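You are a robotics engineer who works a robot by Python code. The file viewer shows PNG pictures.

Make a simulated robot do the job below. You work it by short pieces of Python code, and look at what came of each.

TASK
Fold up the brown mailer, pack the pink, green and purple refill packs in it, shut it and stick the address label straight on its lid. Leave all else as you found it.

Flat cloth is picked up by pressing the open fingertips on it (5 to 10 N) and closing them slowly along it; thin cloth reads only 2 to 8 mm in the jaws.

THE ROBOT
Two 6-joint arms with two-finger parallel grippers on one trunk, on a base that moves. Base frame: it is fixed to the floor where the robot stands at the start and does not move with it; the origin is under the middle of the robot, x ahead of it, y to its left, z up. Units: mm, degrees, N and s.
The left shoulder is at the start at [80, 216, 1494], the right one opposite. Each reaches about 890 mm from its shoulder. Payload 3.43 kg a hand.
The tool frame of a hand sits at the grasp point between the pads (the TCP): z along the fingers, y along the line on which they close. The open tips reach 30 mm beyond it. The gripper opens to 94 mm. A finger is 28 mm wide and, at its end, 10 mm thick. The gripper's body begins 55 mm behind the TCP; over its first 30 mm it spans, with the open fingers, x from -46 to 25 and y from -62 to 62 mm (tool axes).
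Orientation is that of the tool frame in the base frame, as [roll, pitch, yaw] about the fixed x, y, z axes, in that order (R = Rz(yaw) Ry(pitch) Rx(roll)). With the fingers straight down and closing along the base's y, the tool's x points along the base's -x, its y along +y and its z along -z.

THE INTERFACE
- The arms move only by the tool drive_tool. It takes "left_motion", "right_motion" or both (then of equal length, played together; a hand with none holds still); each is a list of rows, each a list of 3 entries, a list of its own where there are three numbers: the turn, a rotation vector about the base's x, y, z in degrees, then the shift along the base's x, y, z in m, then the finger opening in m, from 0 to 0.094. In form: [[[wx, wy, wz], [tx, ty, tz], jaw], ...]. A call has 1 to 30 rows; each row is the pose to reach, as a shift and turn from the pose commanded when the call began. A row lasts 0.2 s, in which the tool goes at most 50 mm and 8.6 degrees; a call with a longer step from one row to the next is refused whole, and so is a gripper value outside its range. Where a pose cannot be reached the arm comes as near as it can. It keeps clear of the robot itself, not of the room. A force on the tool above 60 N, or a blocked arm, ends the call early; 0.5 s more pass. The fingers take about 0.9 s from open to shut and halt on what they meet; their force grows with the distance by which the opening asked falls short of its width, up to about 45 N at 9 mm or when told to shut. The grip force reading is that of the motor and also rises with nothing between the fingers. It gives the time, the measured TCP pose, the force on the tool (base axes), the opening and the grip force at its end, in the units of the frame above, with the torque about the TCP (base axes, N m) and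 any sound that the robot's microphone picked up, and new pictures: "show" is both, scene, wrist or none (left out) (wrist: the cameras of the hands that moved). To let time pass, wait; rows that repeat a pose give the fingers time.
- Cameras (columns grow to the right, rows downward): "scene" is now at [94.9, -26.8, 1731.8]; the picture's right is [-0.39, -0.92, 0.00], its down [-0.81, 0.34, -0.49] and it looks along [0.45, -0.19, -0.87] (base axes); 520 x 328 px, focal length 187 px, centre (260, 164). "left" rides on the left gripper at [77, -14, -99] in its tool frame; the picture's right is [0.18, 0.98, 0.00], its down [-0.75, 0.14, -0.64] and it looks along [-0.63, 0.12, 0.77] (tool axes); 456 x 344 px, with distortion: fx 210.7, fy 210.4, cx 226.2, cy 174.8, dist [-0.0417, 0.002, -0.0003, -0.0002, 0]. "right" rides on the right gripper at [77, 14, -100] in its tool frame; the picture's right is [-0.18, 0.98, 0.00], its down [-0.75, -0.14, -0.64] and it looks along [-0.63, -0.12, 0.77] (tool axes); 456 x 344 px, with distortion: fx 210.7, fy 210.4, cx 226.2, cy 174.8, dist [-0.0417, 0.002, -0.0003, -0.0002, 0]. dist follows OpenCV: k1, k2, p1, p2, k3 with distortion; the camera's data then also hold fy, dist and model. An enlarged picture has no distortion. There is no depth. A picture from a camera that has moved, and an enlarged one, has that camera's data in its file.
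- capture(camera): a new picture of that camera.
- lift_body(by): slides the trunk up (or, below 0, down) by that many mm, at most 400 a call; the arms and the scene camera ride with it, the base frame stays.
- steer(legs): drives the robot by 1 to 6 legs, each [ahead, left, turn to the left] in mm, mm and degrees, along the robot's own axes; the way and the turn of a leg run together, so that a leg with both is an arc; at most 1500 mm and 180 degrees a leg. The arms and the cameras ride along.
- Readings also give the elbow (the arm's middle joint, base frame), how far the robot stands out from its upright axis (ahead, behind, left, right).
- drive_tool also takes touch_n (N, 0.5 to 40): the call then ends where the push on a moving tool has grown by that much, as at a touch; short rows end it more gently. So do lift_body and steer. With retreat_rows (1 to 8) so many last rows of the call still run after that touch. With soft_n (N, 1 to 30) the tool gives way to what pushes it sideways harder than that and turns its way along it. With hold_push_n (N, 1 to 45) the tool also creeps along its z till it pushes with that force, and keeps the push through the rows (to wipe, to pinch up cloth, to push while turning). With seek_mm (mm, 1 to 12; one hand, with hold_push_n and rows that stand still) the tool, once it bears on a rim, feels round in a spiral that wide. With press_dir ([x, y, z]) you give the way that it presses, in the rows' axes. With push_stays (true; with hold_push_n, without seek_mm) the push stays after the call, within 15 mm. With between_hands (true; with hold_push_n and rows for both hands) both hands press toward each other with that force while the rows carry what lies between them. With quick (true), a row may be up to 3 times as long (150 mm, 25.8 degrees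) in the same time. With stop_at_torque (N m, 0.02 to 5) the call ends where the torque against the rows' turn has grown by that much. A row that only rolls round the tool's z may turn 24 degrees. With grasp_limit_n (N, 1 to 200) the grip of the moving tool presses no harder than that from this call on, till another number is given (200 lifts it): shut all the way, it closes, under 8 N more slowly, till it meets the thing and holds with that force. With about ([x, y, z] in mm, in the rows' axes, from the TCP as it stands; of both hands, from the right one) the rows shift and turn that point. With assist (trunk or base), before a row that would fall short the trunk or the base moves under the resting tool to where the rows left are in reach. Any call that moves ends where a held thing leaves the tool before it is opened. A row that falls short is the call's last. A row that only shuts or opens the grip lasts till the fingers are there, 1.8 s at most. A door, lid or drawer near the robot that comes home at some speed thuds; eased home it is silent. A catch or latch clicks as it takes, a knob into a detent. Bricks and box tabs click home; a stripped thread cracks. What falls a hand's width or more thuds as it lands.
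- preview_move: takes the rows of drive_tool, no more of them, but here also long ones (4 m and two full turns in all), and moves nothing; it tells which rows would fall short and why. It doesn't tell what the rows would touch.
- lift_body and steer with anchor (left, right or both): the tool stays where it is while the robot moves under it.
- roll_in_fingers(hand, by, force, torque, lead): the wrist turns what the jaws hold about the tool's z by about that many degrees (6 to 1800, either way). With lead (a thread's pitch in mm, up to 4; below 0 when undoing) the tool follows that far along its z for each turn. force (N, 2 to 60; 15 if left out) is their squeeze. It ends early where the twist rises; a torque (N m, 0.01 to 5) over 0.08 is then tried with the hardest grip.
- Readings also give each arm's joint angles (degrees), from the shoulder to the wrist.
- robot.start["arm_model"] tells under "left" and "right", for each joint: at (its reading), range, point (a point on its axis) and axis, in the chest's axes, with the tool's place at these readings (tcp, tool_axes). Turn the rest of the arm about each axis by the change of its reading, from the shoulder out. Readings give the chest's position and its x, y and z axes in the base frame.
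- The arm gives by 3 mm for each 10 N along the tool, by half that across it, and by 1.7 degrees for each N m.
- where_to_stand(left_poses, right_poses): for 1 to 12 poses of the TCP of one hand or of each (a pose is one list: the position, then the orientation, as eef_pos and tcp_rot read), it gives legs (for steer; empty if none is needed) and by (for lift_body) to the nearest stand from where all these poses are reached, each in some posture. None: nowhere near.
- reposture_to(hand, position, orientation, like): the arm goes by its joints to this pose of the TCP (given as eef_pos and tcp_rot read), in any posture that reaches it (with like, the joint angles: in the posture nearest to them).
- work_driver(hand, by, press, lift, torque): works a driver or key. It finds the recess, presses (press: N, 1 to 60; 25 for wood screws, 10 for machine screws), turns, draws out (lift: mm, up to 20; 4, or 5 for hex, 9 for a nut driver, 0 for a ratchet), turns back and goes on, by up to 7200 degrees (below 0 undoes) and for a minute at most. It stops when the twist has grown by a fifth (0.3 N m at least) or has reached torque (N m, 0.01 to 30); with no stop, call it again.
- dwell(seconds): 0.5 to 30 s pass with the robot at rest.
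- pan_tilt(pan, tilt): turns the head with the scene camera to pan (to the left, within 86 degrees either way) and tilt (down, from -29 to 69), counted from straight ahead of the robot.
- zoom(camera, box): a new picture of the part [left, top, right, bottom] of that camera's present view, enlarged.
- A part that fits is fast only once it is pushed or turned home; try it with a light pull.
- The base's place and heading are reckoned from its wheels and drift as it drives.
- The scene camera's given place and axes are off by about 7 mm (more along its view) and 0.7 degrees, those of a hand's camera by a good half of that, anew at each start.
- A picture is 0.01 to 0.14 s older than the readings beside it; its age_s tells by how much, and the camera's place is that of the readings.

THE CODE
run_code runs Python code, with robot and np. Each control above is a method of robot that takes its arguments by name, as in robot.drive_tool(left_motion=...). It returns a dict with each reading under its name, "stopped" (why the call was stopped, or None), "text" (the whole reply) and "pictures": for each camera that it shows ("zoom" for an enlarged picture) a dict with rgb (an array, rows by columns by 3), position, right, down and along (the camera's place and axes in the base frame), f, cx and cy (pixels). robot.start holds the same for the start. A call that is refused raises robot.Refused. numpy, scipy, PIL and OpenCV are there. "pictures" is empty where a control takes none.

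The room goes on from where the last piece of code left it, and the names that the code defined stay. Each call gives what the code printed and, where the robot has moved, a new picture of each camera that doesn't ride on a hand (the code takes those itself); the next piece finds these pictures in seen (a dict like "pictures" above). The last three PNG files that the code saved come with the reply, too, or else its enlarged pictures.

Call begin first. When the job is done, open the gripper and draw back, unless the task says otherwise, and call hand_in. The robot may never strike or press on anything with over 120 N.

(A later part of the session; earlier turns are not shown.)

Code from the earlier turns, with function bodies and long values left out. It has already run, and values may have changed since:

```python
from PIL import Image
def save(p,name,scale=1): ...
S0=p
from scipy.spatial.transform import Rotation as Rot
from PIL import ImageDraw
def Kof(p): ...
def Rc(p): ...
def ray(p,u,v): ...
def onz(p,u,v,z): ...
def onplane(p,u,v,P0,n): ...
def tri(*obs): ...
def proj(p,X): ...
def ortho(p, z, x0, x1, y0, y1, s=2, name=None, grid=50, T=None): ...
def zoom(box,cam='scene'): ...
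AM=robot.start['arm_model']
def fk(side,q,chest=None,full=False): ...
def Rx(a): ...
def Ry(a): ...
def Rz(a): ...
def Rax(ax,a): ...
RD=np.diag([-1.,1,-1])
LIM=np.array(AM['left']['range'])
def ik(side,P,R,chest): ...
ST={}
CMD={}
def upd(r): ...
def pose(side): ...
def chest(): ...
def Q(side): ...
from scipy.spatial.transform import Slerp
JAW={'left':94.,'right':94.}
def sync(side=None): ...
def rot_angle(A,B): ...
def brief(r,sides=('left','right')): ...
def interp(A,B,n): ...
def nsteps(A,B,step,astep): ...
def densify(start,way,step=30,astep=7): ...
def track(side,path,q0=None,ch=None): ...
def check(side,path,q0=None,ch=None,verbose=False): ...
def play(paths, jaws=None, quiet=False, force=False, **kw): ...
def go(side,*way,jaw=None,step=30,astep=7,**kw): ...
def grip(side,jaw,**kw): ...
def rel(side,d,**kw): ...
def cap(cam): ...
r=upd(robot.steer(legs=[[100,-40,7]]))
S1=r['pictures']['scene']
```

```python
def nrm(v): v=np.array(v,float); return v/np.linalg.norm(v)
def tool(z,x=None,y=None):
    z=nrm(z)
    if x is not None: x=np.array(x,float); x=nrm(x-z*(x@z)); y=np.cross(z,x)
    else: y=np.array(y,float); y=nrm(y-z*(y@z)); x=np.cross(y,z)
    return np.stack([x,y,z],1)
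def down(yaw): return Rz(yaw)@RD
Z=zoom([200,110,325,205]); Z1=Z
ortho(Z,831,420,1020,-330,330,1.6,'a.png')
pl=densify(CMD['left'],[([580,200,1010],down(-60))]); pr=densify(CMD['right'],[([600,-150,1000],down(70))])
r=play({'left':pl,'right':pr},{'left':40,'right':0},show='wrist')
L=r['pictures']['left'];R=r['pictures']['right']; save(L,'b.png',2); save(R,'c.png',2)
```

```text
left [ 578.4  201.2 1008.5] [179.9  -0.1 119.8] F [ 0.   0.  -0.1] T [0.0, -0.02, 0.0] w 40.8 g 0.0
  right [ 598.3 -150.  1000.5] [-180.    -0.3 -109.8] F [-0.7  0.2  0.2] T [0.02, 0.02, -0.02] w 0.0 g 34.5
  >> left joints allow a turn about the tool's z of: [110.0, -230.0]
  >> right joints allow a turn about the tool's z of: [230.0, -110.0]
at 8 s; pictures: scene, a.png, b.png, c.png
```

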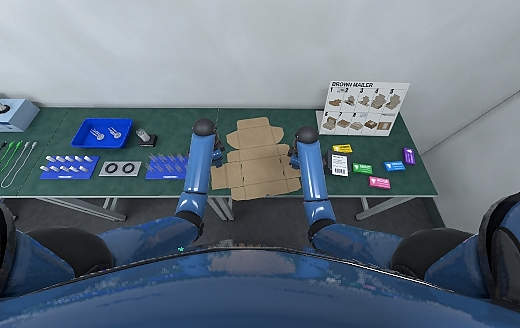

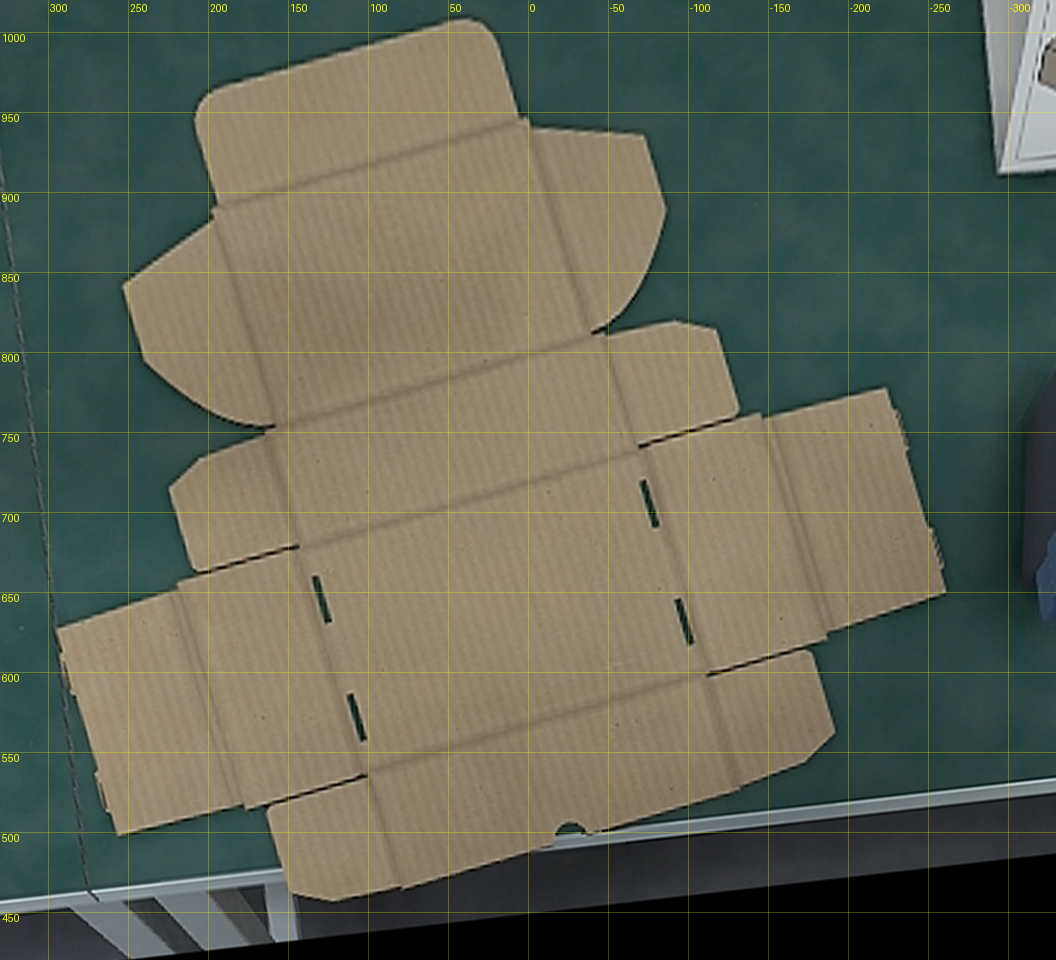

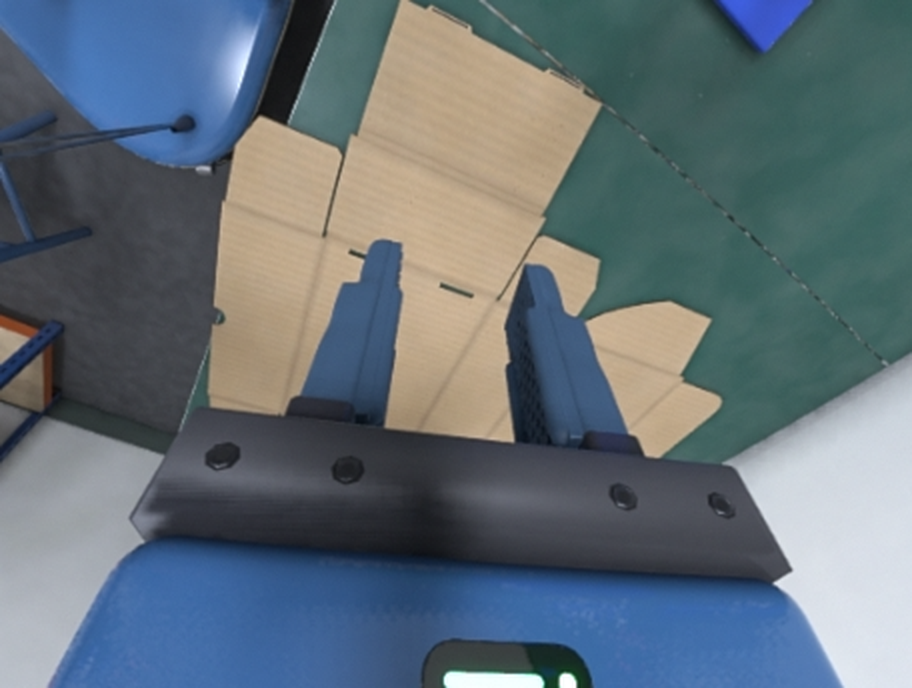

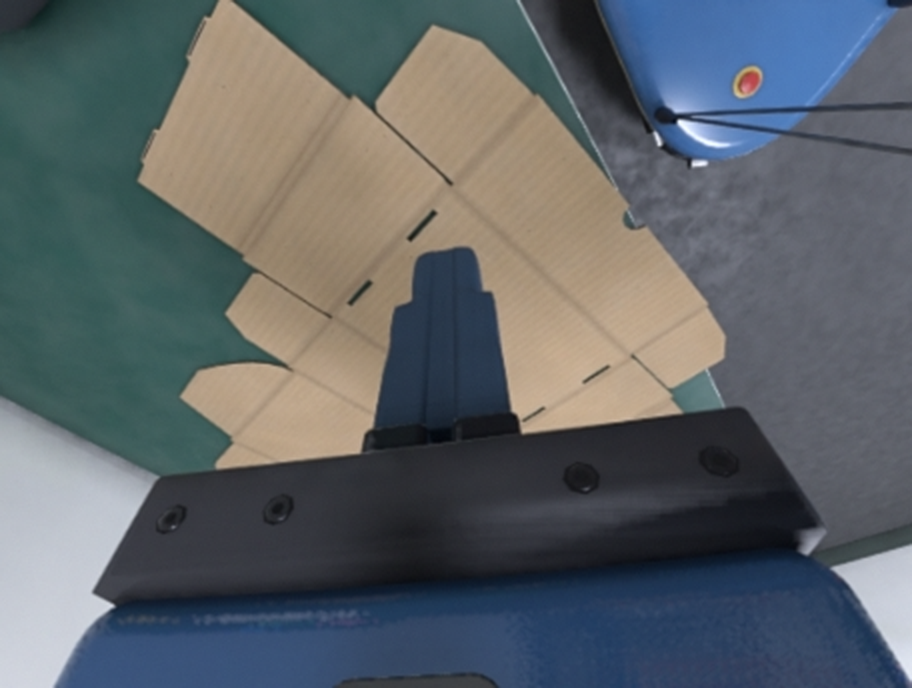

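```python
ortho(L,831,420,1020,-330,330,1.6,'a.png'); ortho(R,831,420,1020,-330,330,1.6,'b.png')
L1,R1=L,R
sync()
def touch(side,d,n=2.0,step=4,**kw): return rel(side,d,step=step,touch_n=n,**kw)
go('right',([580,-235,1000],down(70)),([580,-235,880],down(70)))
r=touch('right',[0,0,-30],2.0,step=2)
r=upd(robot.dwell(seconds=0.5)); brief(r,['right'])
```

```text
right [ 580.5 -234.4  881.6] [ 179.9    0.3 -110.3] F [ 0.9 -0.4 -0.8] T [0.0, 0.0, 0.0] w 0.0 g 34.3
  >> right joints allow a turn about the tool's z of: [240.0, -100.0]
  right [ 580.6 -234.9  850.6] [ 179.9    0.3 -110.3] F [ 0.2 -0.6 -0.8] T [0.01, -0.01, 0.01] w 0.0 g 33.9
  >> right joints allow a turn about the tool's z of: [240.0, -100.0]
  right [ 580.5 -234.9  850.8] [ 179.9    0.3 -110.3] F [ 0.7  0.  -0.2] T [-0.02, 0.03, -0.02] w 0.0 g 33.9
at 14 s; pictures: scene, a.png, b.png
```

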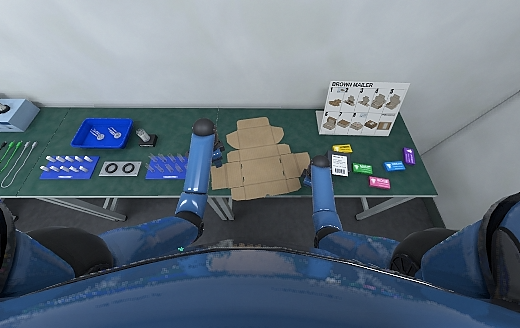

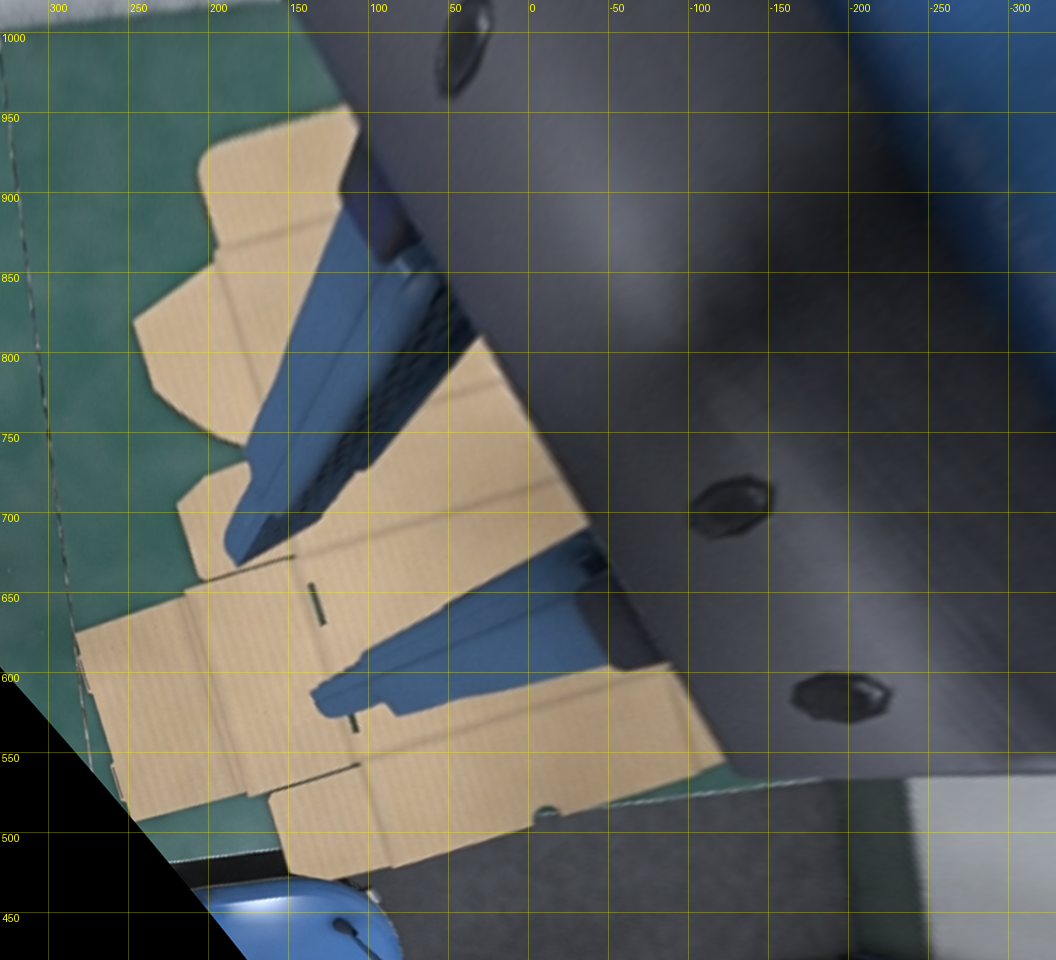

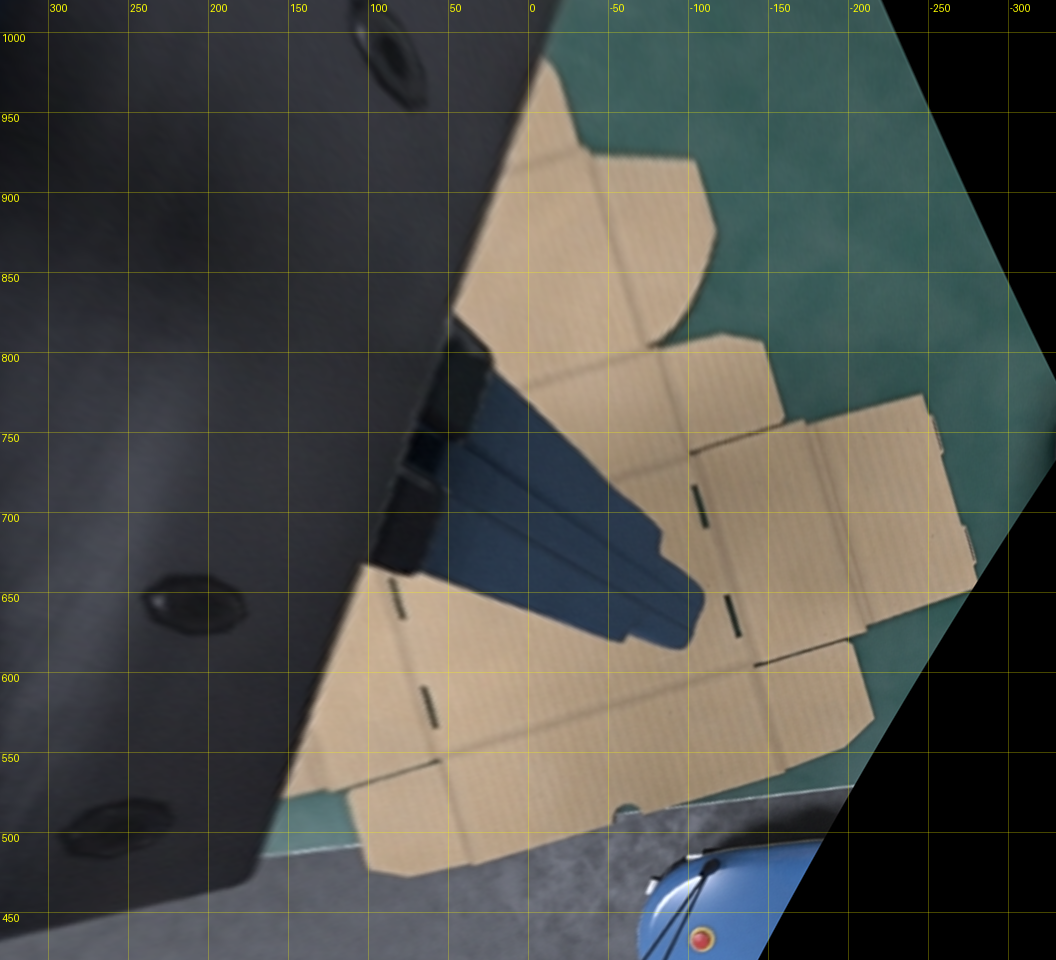

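```python
r=touch('right',[0,0,-35],2.0,step=2)
r=upd(robot.dwell(seconds=0.5)); brief(r,['right'])
print(r['text'])
```

```text
right [ 579.7 -235.9  830.5] [ 179.9    0.3 -110.3] F [-0.1 -0.2  0.1] T [-0.02, 0.0, 0.01] w 0.0 g 34.4
  STOPPED: stopped in row 12 (right hand): the force on the tool changed by as much as was asked; the commanded pose now lies on the row's line, as far along as the tool got
  >> right joints allow a turn about the tool's z of: [240.0, -100.0]
  >> stopped in row 12 (right hand): the force on the tool changed by as much as was asked; the commanded pose now lies on the row's line, as far along as the tool got
  right [ 580.  -235.9  830.5] [ 179.9    0.3 -110.3] F [-1.  -0.3  0.7] T [-0.03, 0.03, 0.02] w 0.0 g 34.5
clock: 17.3
left_eef_pos: [578.0, 201.2, 1008.8]
left_tcp_rot: [179.8, 0.0, 120.0]
left_contact_force: [-0.7, 0.0, 0.5]
left_mean force: [0.01, -0.01, 0.23]
left_wrist_torque: [0.0, -0.03, 0.0]
left_width: 40.8
left_gripper_force: 0.0
left_joint angles: [-5.2, 11.8, 0.0, 97.0, -0.1, -108.6, -61.4]
left_elbow: [264.4, 192.2, 1148.9]
right_eef_pos: [580.0, -235.9, 830.5]
right_tcp_rot: [179.9, 0.3, -110.3]
right_contact_force: [-1.0, -0.3, 0.7]
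right_mean force: [-0.69, 0.29, 1.02]
right_wrist_torque: [-0.03, 0.03, 0.02]
right_width: 0.0
right_gripper_force: 34.5
right_joint angles: [6.2, 5.7, 0.0, 72.4, 0.3, -78.0, -69.4]
right_elbow: [278.4, -236.1, 1135.7]
trunk travel left (down, up): [-826.0, 14.0]
robot x, y, heading: [100.6, -33.5, 6.6]
stands out: [556.0, 405.0, 330.0, 344.0]
chest position: [99.2, -33.0, 1494.8]
chest axes: [[0.9935, 0.1137, -0.0001], [-0.1137, 0.9935, 0.0], [0.0001, 0.0, 1.0]]
head pan, tilt: [0.0, 62.0]
at 17 s; pictures: scene
```

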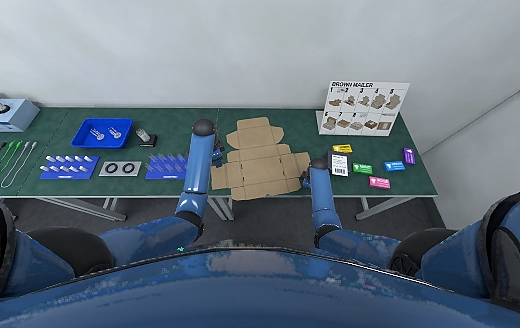

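```python
_known=('clock','left_','right_','trunk','robot x','stands','chest','head','at ','left joints','right joints','stopped in')
def brief(r,sides=('left','right')):
    for s in sides:
        print(' ',s,np.array(r[s+'_eef_pos']),np.array(r[s+'_tcp_rot']),'F',np.array(r.get(s+'_mean force',r[s+'_contact_force'])),'T',r[s+'_wrist_torque'],'w',r[s+'_width'],'g',r[s+'_gripper_force'])
    if r.get('stopped'): print('  STOPPED:',r['stopped'][:110])
    for l in r['text'].split('\n'):
        if l and not l.startswith(_known): print('  >>',l)
def dwell(t=0.6,sides=('left','right')):
    r=upd(robot.dwell(seconds=t)); brief(r,sides); return r
rel('right',[0,0,-1.5]); dwell(0.6,['right'])
rel('right',[0,0,40])
go('right',([680,-200,870],down(70)),([680,-200,842],down(70)))
touch('right',[0,0,-15],2,step=1); dwell(0.6,['right'])
rel('right',[0,0,-1.5]); dwell(0.6,['right'])
rel('right',[0,0,40])
ortho(L1,802,420,1020,-330,330,1.6,'a.png'); ortho(R1,802,420,1020,-330,330,1.6,'b.png'); ortho(Z1,802,420,1040,-330,330,1.6,'c.png')
```

```text
right [ 580.  -235.9  830.5] [ 179.9    0.3 -110.3] F [-1.6 -0.7  4. ] T [-0.02, 0.04, -0.01] w 0.0 g 34.0
  right [ 580.  -235.9  830.5] [ 179.9    0.2 -110.3] F [-0.7 -0.   3.1] T [-0.05, 0.01, -0.05] w 0.0 g 33.8
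  right [ 580.3 -235.6  868.4] [ 180.     0.3 -110.3] F [0.  0.5 0.6] T [0.01, -0.02, 0.01] w 0.0 g 33.9
  right [ 681.7 -199.1  842.8] [ 179.8    0.2 -109.9] F [-0.5 -0.6  0.7] T [0.04, -0.01, 0.0] w 0.0 g 34.1
  right [ 681.8 -199.8  833. ] [ 179.8    0.1 -109.9] F [-0.6 -0.4  1.4] T [-0.05, -0.02, -0.04] w 0.0 g 34.2
  STOPPED: stopped in row 12 (right hand): the force on the tool changed by as much as was asked; the commanded pose now 
  right [ 682.  -199.8  833. ] [ 179.8    0.2 -109.9] F [-0.9 -0.3  1.6] T [-0.03, 0.05, 0.0] w 0.0 g 33.7
  right [ 682.  -199.8  833. ] [ 179.8    0.2 -109.9] F [-1.   0.   4.1] T [-0.04, 0.04, 0.02] w 0.0 g 34.1
  right [ 682.  -199.8  833. ] [ 179.8    0.1 -109.9] F [-1.1 -0.5  3.2] T [0.01, 0.04, 0.01] w 0.0 g 34.5
  ! right off by 3.7 mm 0.1 deg
  right [ 678.6 -200.5  869.8] [ 179.9    0.2 -109.9] F [ 0.6 -0.2  0. ] T [0.01, -0.01, 0.02] w 0.0 g 34.6
at 26 s; pictures: scene, a.png, b.png, c.png
```

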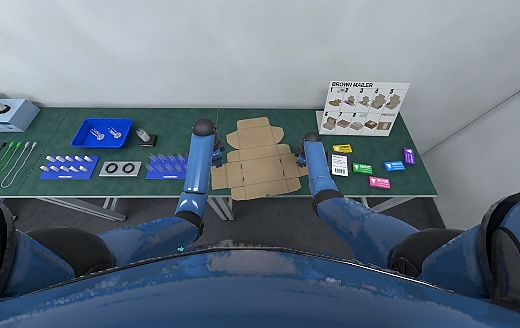

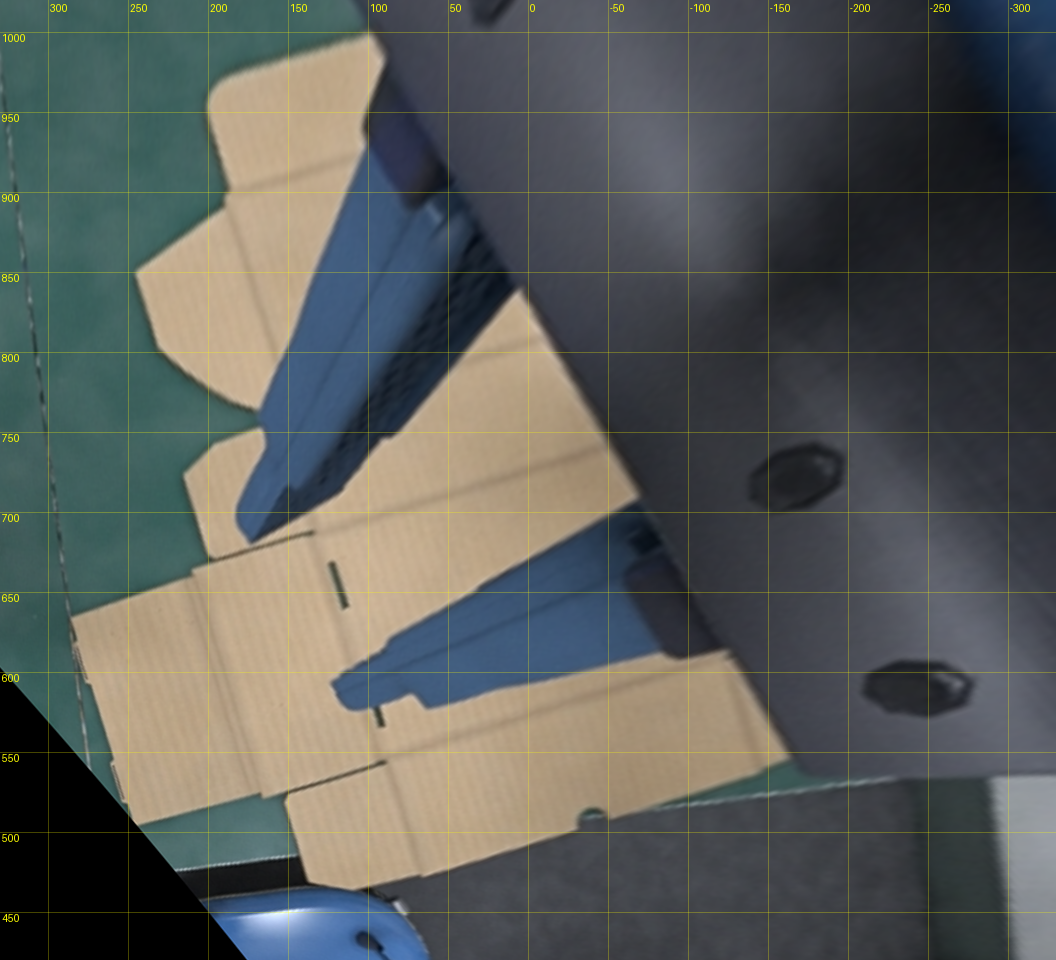

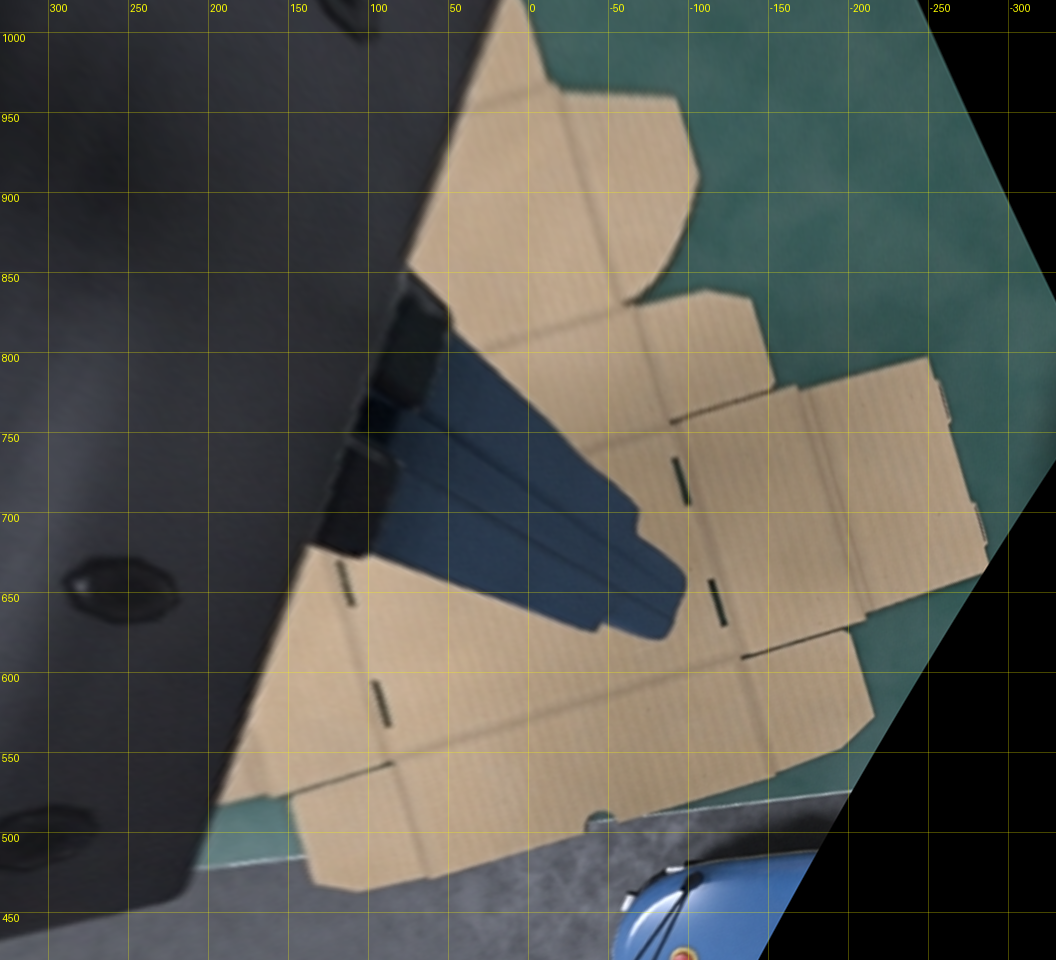

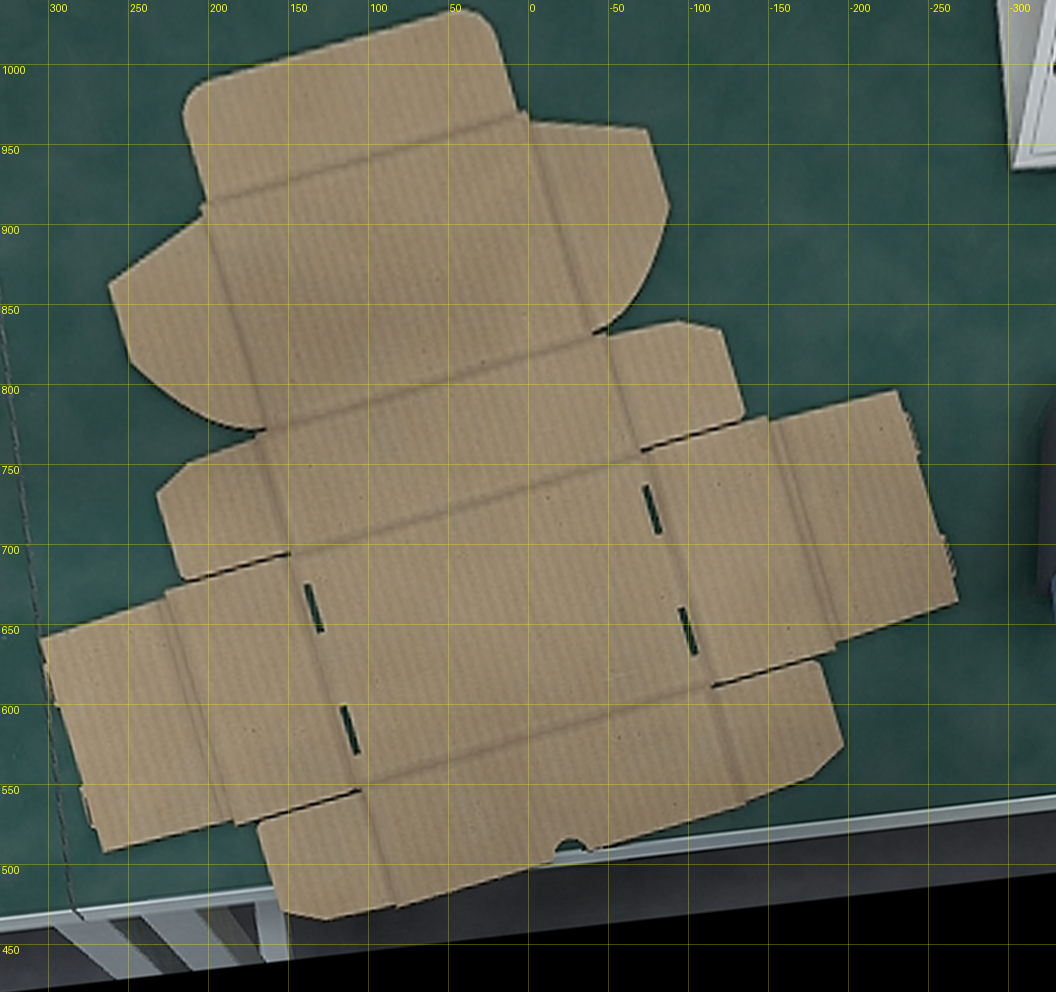

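```python
def frame(x,y,yaw,z=800.5):
    T=np.eye(4);T[:3,:3]=Rz(yaw);T[:3,3]=[x,y,z];return T
T0=frame(652.3,17,16.4)
ortho(Z1,2,-170,110,-300,20,3.4,'a.png',grid=20,T=T0)
ortho(Z1,2,60,390,-200,200,2.8,'b.png',grid=20,T=T0)
ortho(Z1,2,-170,110,-20,300,3.4,'c.png',grid=20,T=T0)
```

```text
at 26 s; pictures: a.png, b.png, c.png
```

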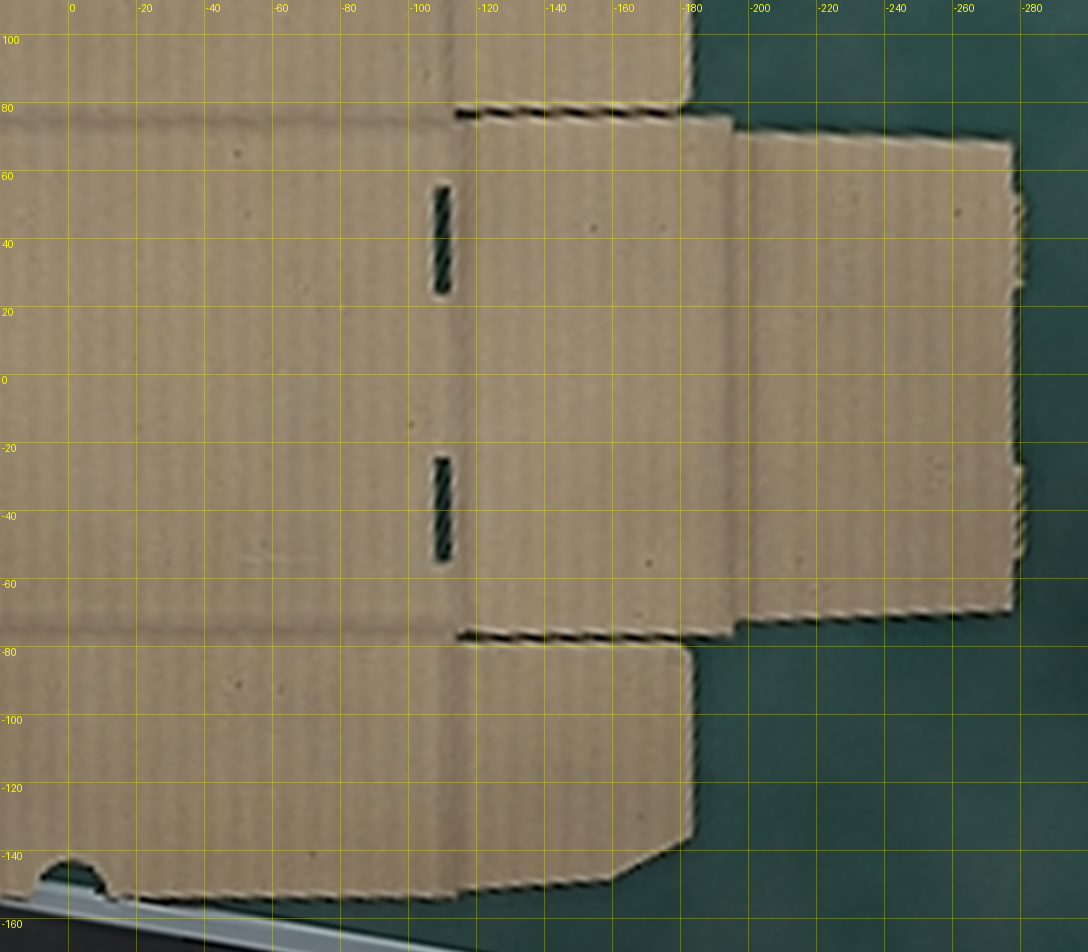

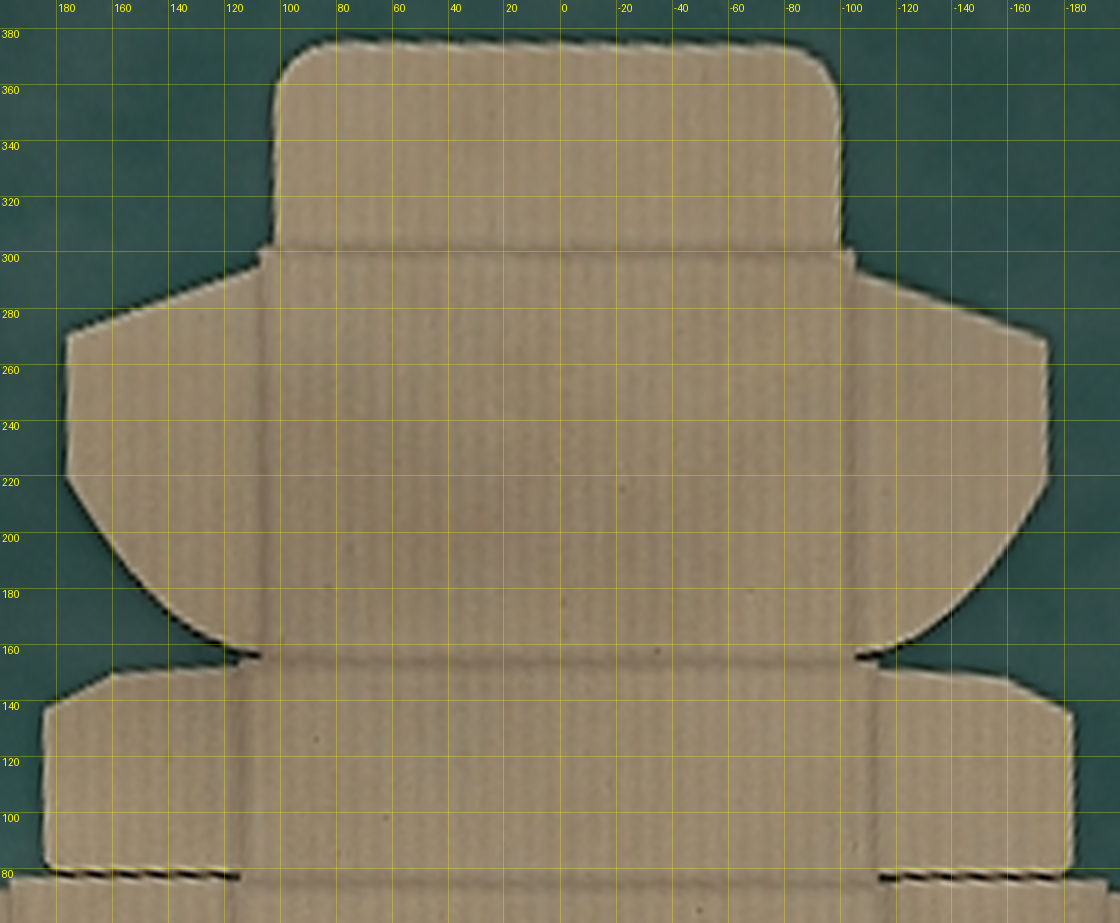

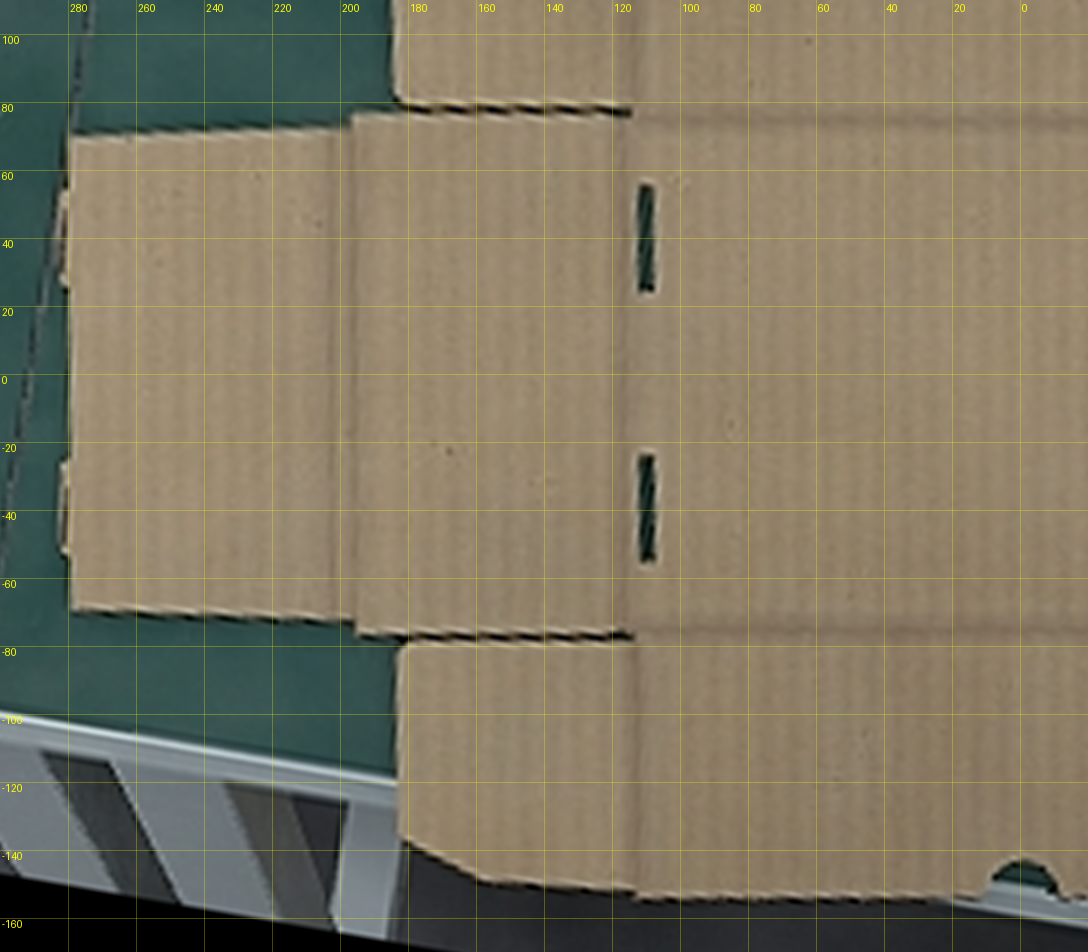

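```python
A_,B_=75.,116.5
def panels():
    P={}
    P['base']=(None,None,None,[(-75,-116.5),(75,-116.5),(75,116.5),(-75,116.5)])
    P['F']=('base',(-75,0),(0,1),[(-75,-113.5),(-153.5,-113.5),(-153.5,-11),(-143,0),(-153.5,11),(-153.5,113.5),(-75,113.5)])
    P['B']=('base',(75,0),(0,-1),[(75,-113.5),(153.5,-113.5),(153.5,113.5),(75,113.5)])
    P['lid']=('B',(153.5,0),(0,-1),[(153.5,-106),(301,-106),(301,106),(153.5,106)])
    P['tuck']=('lid',(301,0),(0,-1),[(301,-101),(355,-101),(369,-95),(375,-81),(375,81),(369,95),(355,101),(301,101)])
    for n,s in(('L',1),('R',-1)):
        P['o'+n]=('base',(0,116.5*s),(s,0),[(-76,116.5*s),(-76,195.5*s),(76,195.5*s),(76,116.5*s)])
        P['s'+n]=('o'+n,(0,195.5*s),(s,0),[(-72.5,195.5*s),(-72.5,202*s),(72.5,202*s),(72.5,195.5*s)])
        P['i'+n]=('s'+n,(0,202*s),(s,0),[(-72.3,202*s),(-69,279*s),(69,279*s),(72.3,202*s)])
        P['eF'+n]=('F',(0,113.5*s),(s,0),[(-79,113.5*s),(-79,184*s),(-137,184*s),(-149,160*s),(-152,113.5*s)])
        P['eB'+n]=('B',(0,113.5*s),(s,0),[(79,113.5*s),(79,184*s),(137,184*s),(149,160*s),(152,113.5*s)])
        P['w'+n]=('lid',(0,106*s),(s,0),[(157,106*s),(161,122*s),(173,140*s),(193,158*s),(219,175*s),(270,175*s),(294,106*s)])
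    return P
PAN=panels()
def ptf(name,ang,T):
    par,h,ax,_=PAN[name]
    if par is None:
        M=np.eye(4);M[2,3]=1; return T@M
    M=np.eye(4);Rm=Rax([ax[0],ax[1],0],ang.get(name,0)+1e-9);h=np.array([h[0],h[1],0.]);M[:3,:3]=Rm;M[:3,3]=h-Rm@h
    return ptf(par,ang,T)@M
def ppt(name,uv,ang,T,w=0):
    M=ptf(name,ang,T); uv=np.atleast_2d(np.array(uv,float)); X=np.c_[uv[:,:2],np.full(len(uv),w)]
    return X@M[:3,:3].T+M[:3,3]
def overlay(p,ang,T,name,scale=2,only=None):
    im=Image.fromarray(p['rgb']).resize((p['rgb'].shape[1]*scale,p['rgb'].shape[0]*scale),Image.LANCZOS); d=ImageDraw.Draw(im,'RGBA')
    for n in PAN:
        if only and n not in only: continue
        X=ppt(n,PAN[n][3]+PAN[n][3][:1],ang,T)
        X=np.concatenate([np.linspace(X[i],X[i+1],8) for i in range(len(X)-1)])
        c=(X-p['position'])@Rc(p); ok=(c[:,2]>10)&(np.hypot(c[:,0],c[:,1])<1.9*c[:,2])
        uv=(proj(p,X)+.5)*scale-.5
        for i in range(len(uv)-1):
            if ok[i] and ok[i+1]: d.line([tuple(uv[i]),tuple(uv[i+1])],fill=(255,0,0,170))
    im.save(name)
VIEWS=[('left',L1),('right',R1),('scene',Z1)]
go('right',([620,-260,1020],down(40)),quiet=True)
for P,Rm in [([640,150,1000],down(0)),([700,100,1020],down(60)),([600,160,1000],Rz(-20)@Ry(25)@RD),([560,230,920],down(-70)),([680,130,1020],down(-120))]:
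    go('left',(P,Rm),jaw=94,quiet=True); dwell(0.5,[]); VIEWS.append(('left',cap('left')))
go('left',([600,300,1030],down(-40)),quiet=True)
for P,Rm in [([680,-130,1000],down(10)),([720,-100,1020],down(-50)),([620,-130,1000],Rz(30)@Ry(25)@RD),([690,-215,930],down(100)),([700,-100,1020],down(135))]:
    go('right',(P,Rm),jaw=94,quiet=True); dwell(0.5,[]); VIEWS.append(('right',cap('right')))
go('right',([620,-300,1030],down(40)),quiet=True)
VIEWS.append(('scene',zoom([200,110,325,205])))
def sheet(ps,name,cols=3,scale=1):
    ims=[Image.fromarray(p['rgb']) if isinstance(p,dict) else p for p in ps]
    w=max(i.width for i in ims);h=max(i.height for i in ims)
    S=Image.new('RGB',(w*cols,h*((len(ims)+cols-1)//cols)))
    for k,i in enumerate(ims): S.paste(i,((k%cols)*w,(k//cols)*h))
    if scale!=1: S=S.resize((int(S.width*scale),int(S.height*scale)),Image.LANCZOS)
    S.save(name)
sheet([v[1] for v in VIEWS[3:13]],'a.png',cols=3)
```

```text
! right off by 4.7 mm 0.3 deg
[ 691.7  105.  1018.3] 14.4 [ -15.1   33.5    0.    65.     1.  -100.6   62.2]
[ 683.3  110.  1016.7] 12.4 [ -14.5   33.2    0.    65.1    1.7 -102.6   55.1]
[ 675.  115. 1015.] 10.5 [ -13.9   33.     0.    65.1    2.1 -104.5   48.1]
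[ 666.7  120.  1013.3] 8.6 [ -13.4   32.8    0.    64.9    2.2 -106.4   41.1]
[ 658.3  125.  1011.7] 6.7 [ -13.1   32.6    0.    64.7    2.  -108.3   34.1]
[ 650.  130. 1010.] 4.9 [ -12.8   32.4    0.    64.5    1.6 -110.1   27.1]
[ 641.7  135.  1008.3] 3.2 [ -12.6   32.2    0.    64.3    0.9 -111.8   20.1]
[ 633.3  140.  1006.7] 1.6 [ -12.5   31.8    0.    64.2   -0.1 -113.4   13.1]
[ 625.  145. 1005.] 0.0 [ -12.5   31.4    0.    64.2   -1.4 -115.     6. ]
[ 616.7  150.  1003.3] -1.4 [ -12.6   30.9    0.    64.4   -2.9 -116.4   -1.1]
[ 608.3  155.  1001.7] -2.7 [ -12.7   30.2    0.    64.7   -4.6 -117.7   -8.3]
[ 600.  160. 1000.] -3.9 [ -13.    29.4    0.    65.3   -6.5 -118.9  -15.5]
Traceback (most recent call last):
  File "code14", line 42, in <module>
    go('left',(P,Rm),jaw=94,quiet=True); dwell(0.5,[]); VIEWS.append(('left',cap('left')))
    ~~^^^^^^^^^^^^^^^^^^^^^^^^^^^^^^^^^
  File "code8", line 66, in go
    return play({side:densify(CMD[side],way,step,astep)},{side:jaw} if jaw is not None else None,**kw)
  File "code8", line 44, in play
    check(s,p,verbose=True); raise RuntimeError(f'{s}: margin {m:.1f} jump {j:.1f}')
                             ^^^^^^^^^^^^^^^^^^^^^^^^^^^^^^^^^^^^^^^^^^^^^^^^^^^^^^^
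RuntimeError: left: margin -3.9 jump 7.5
at 33 s; pictures: scene
```

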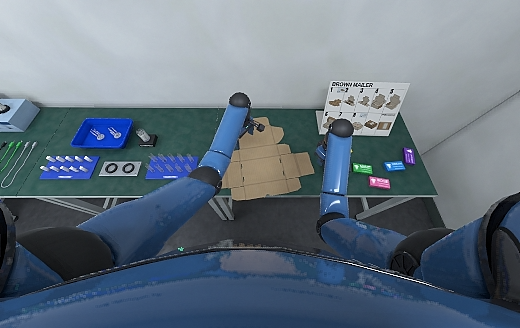

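```python
for P,Rm in [([660,160,1020],Rz(-20)@Ry(-15)@RD),([560,230,920],down(-70)),([680,130,1020],down(-120))]:
    go('left',(P,Rm),jaw=94,quiet=True); dwell(0.5,[]); VIEWS.append(('left',cap('left')))
go('left',([600,300,1030],down(-40)),quiet=True)
for P,Rm in [([680,-130,1000],down(10)),([720,-100,1020],down(-50)),([680,-130,1020],Rz(30)@Ry(-15)@RD),([690,-215,930],down(100)),([700,-100,1020],down(135))]:
    go('right',(P,Rm),jaw=94,quiet=True); dwell(0.5,[]); VIEWS.append(('right',cap('right')))
go('right',([640,-300,1020],down(40)),quiet=True)
VIEWS.append(('scene',zoom([200,110,325,205])))
def sheet(ps,name,cols=3,scale=1):
    ims=[Image.fromarray(p['rgb']) if isinstance(p,dict) else p for p in ps]
    w=max(i.width for i in ims);h=max(i.height for i in ims)
    S=Image.new('RGB',(w*cols,h*((len(ims)+cols-1)//cols)))
    for k,i in enumerate(ims): S.paste(i,((k%cols)*w,(k//cols)*h))
    if scale!=1: S=S.resize((int(S.width*scale),int(S.height*scale)),Image.LANCZOS)
    S.save(name)
sheet([v[1] for v in VIEWS[3:13]],'a.png',cols=3)
```

```text
! right off by 3.4 mm 0.2 deg
at 61 s; pictures: scene, a.png
```

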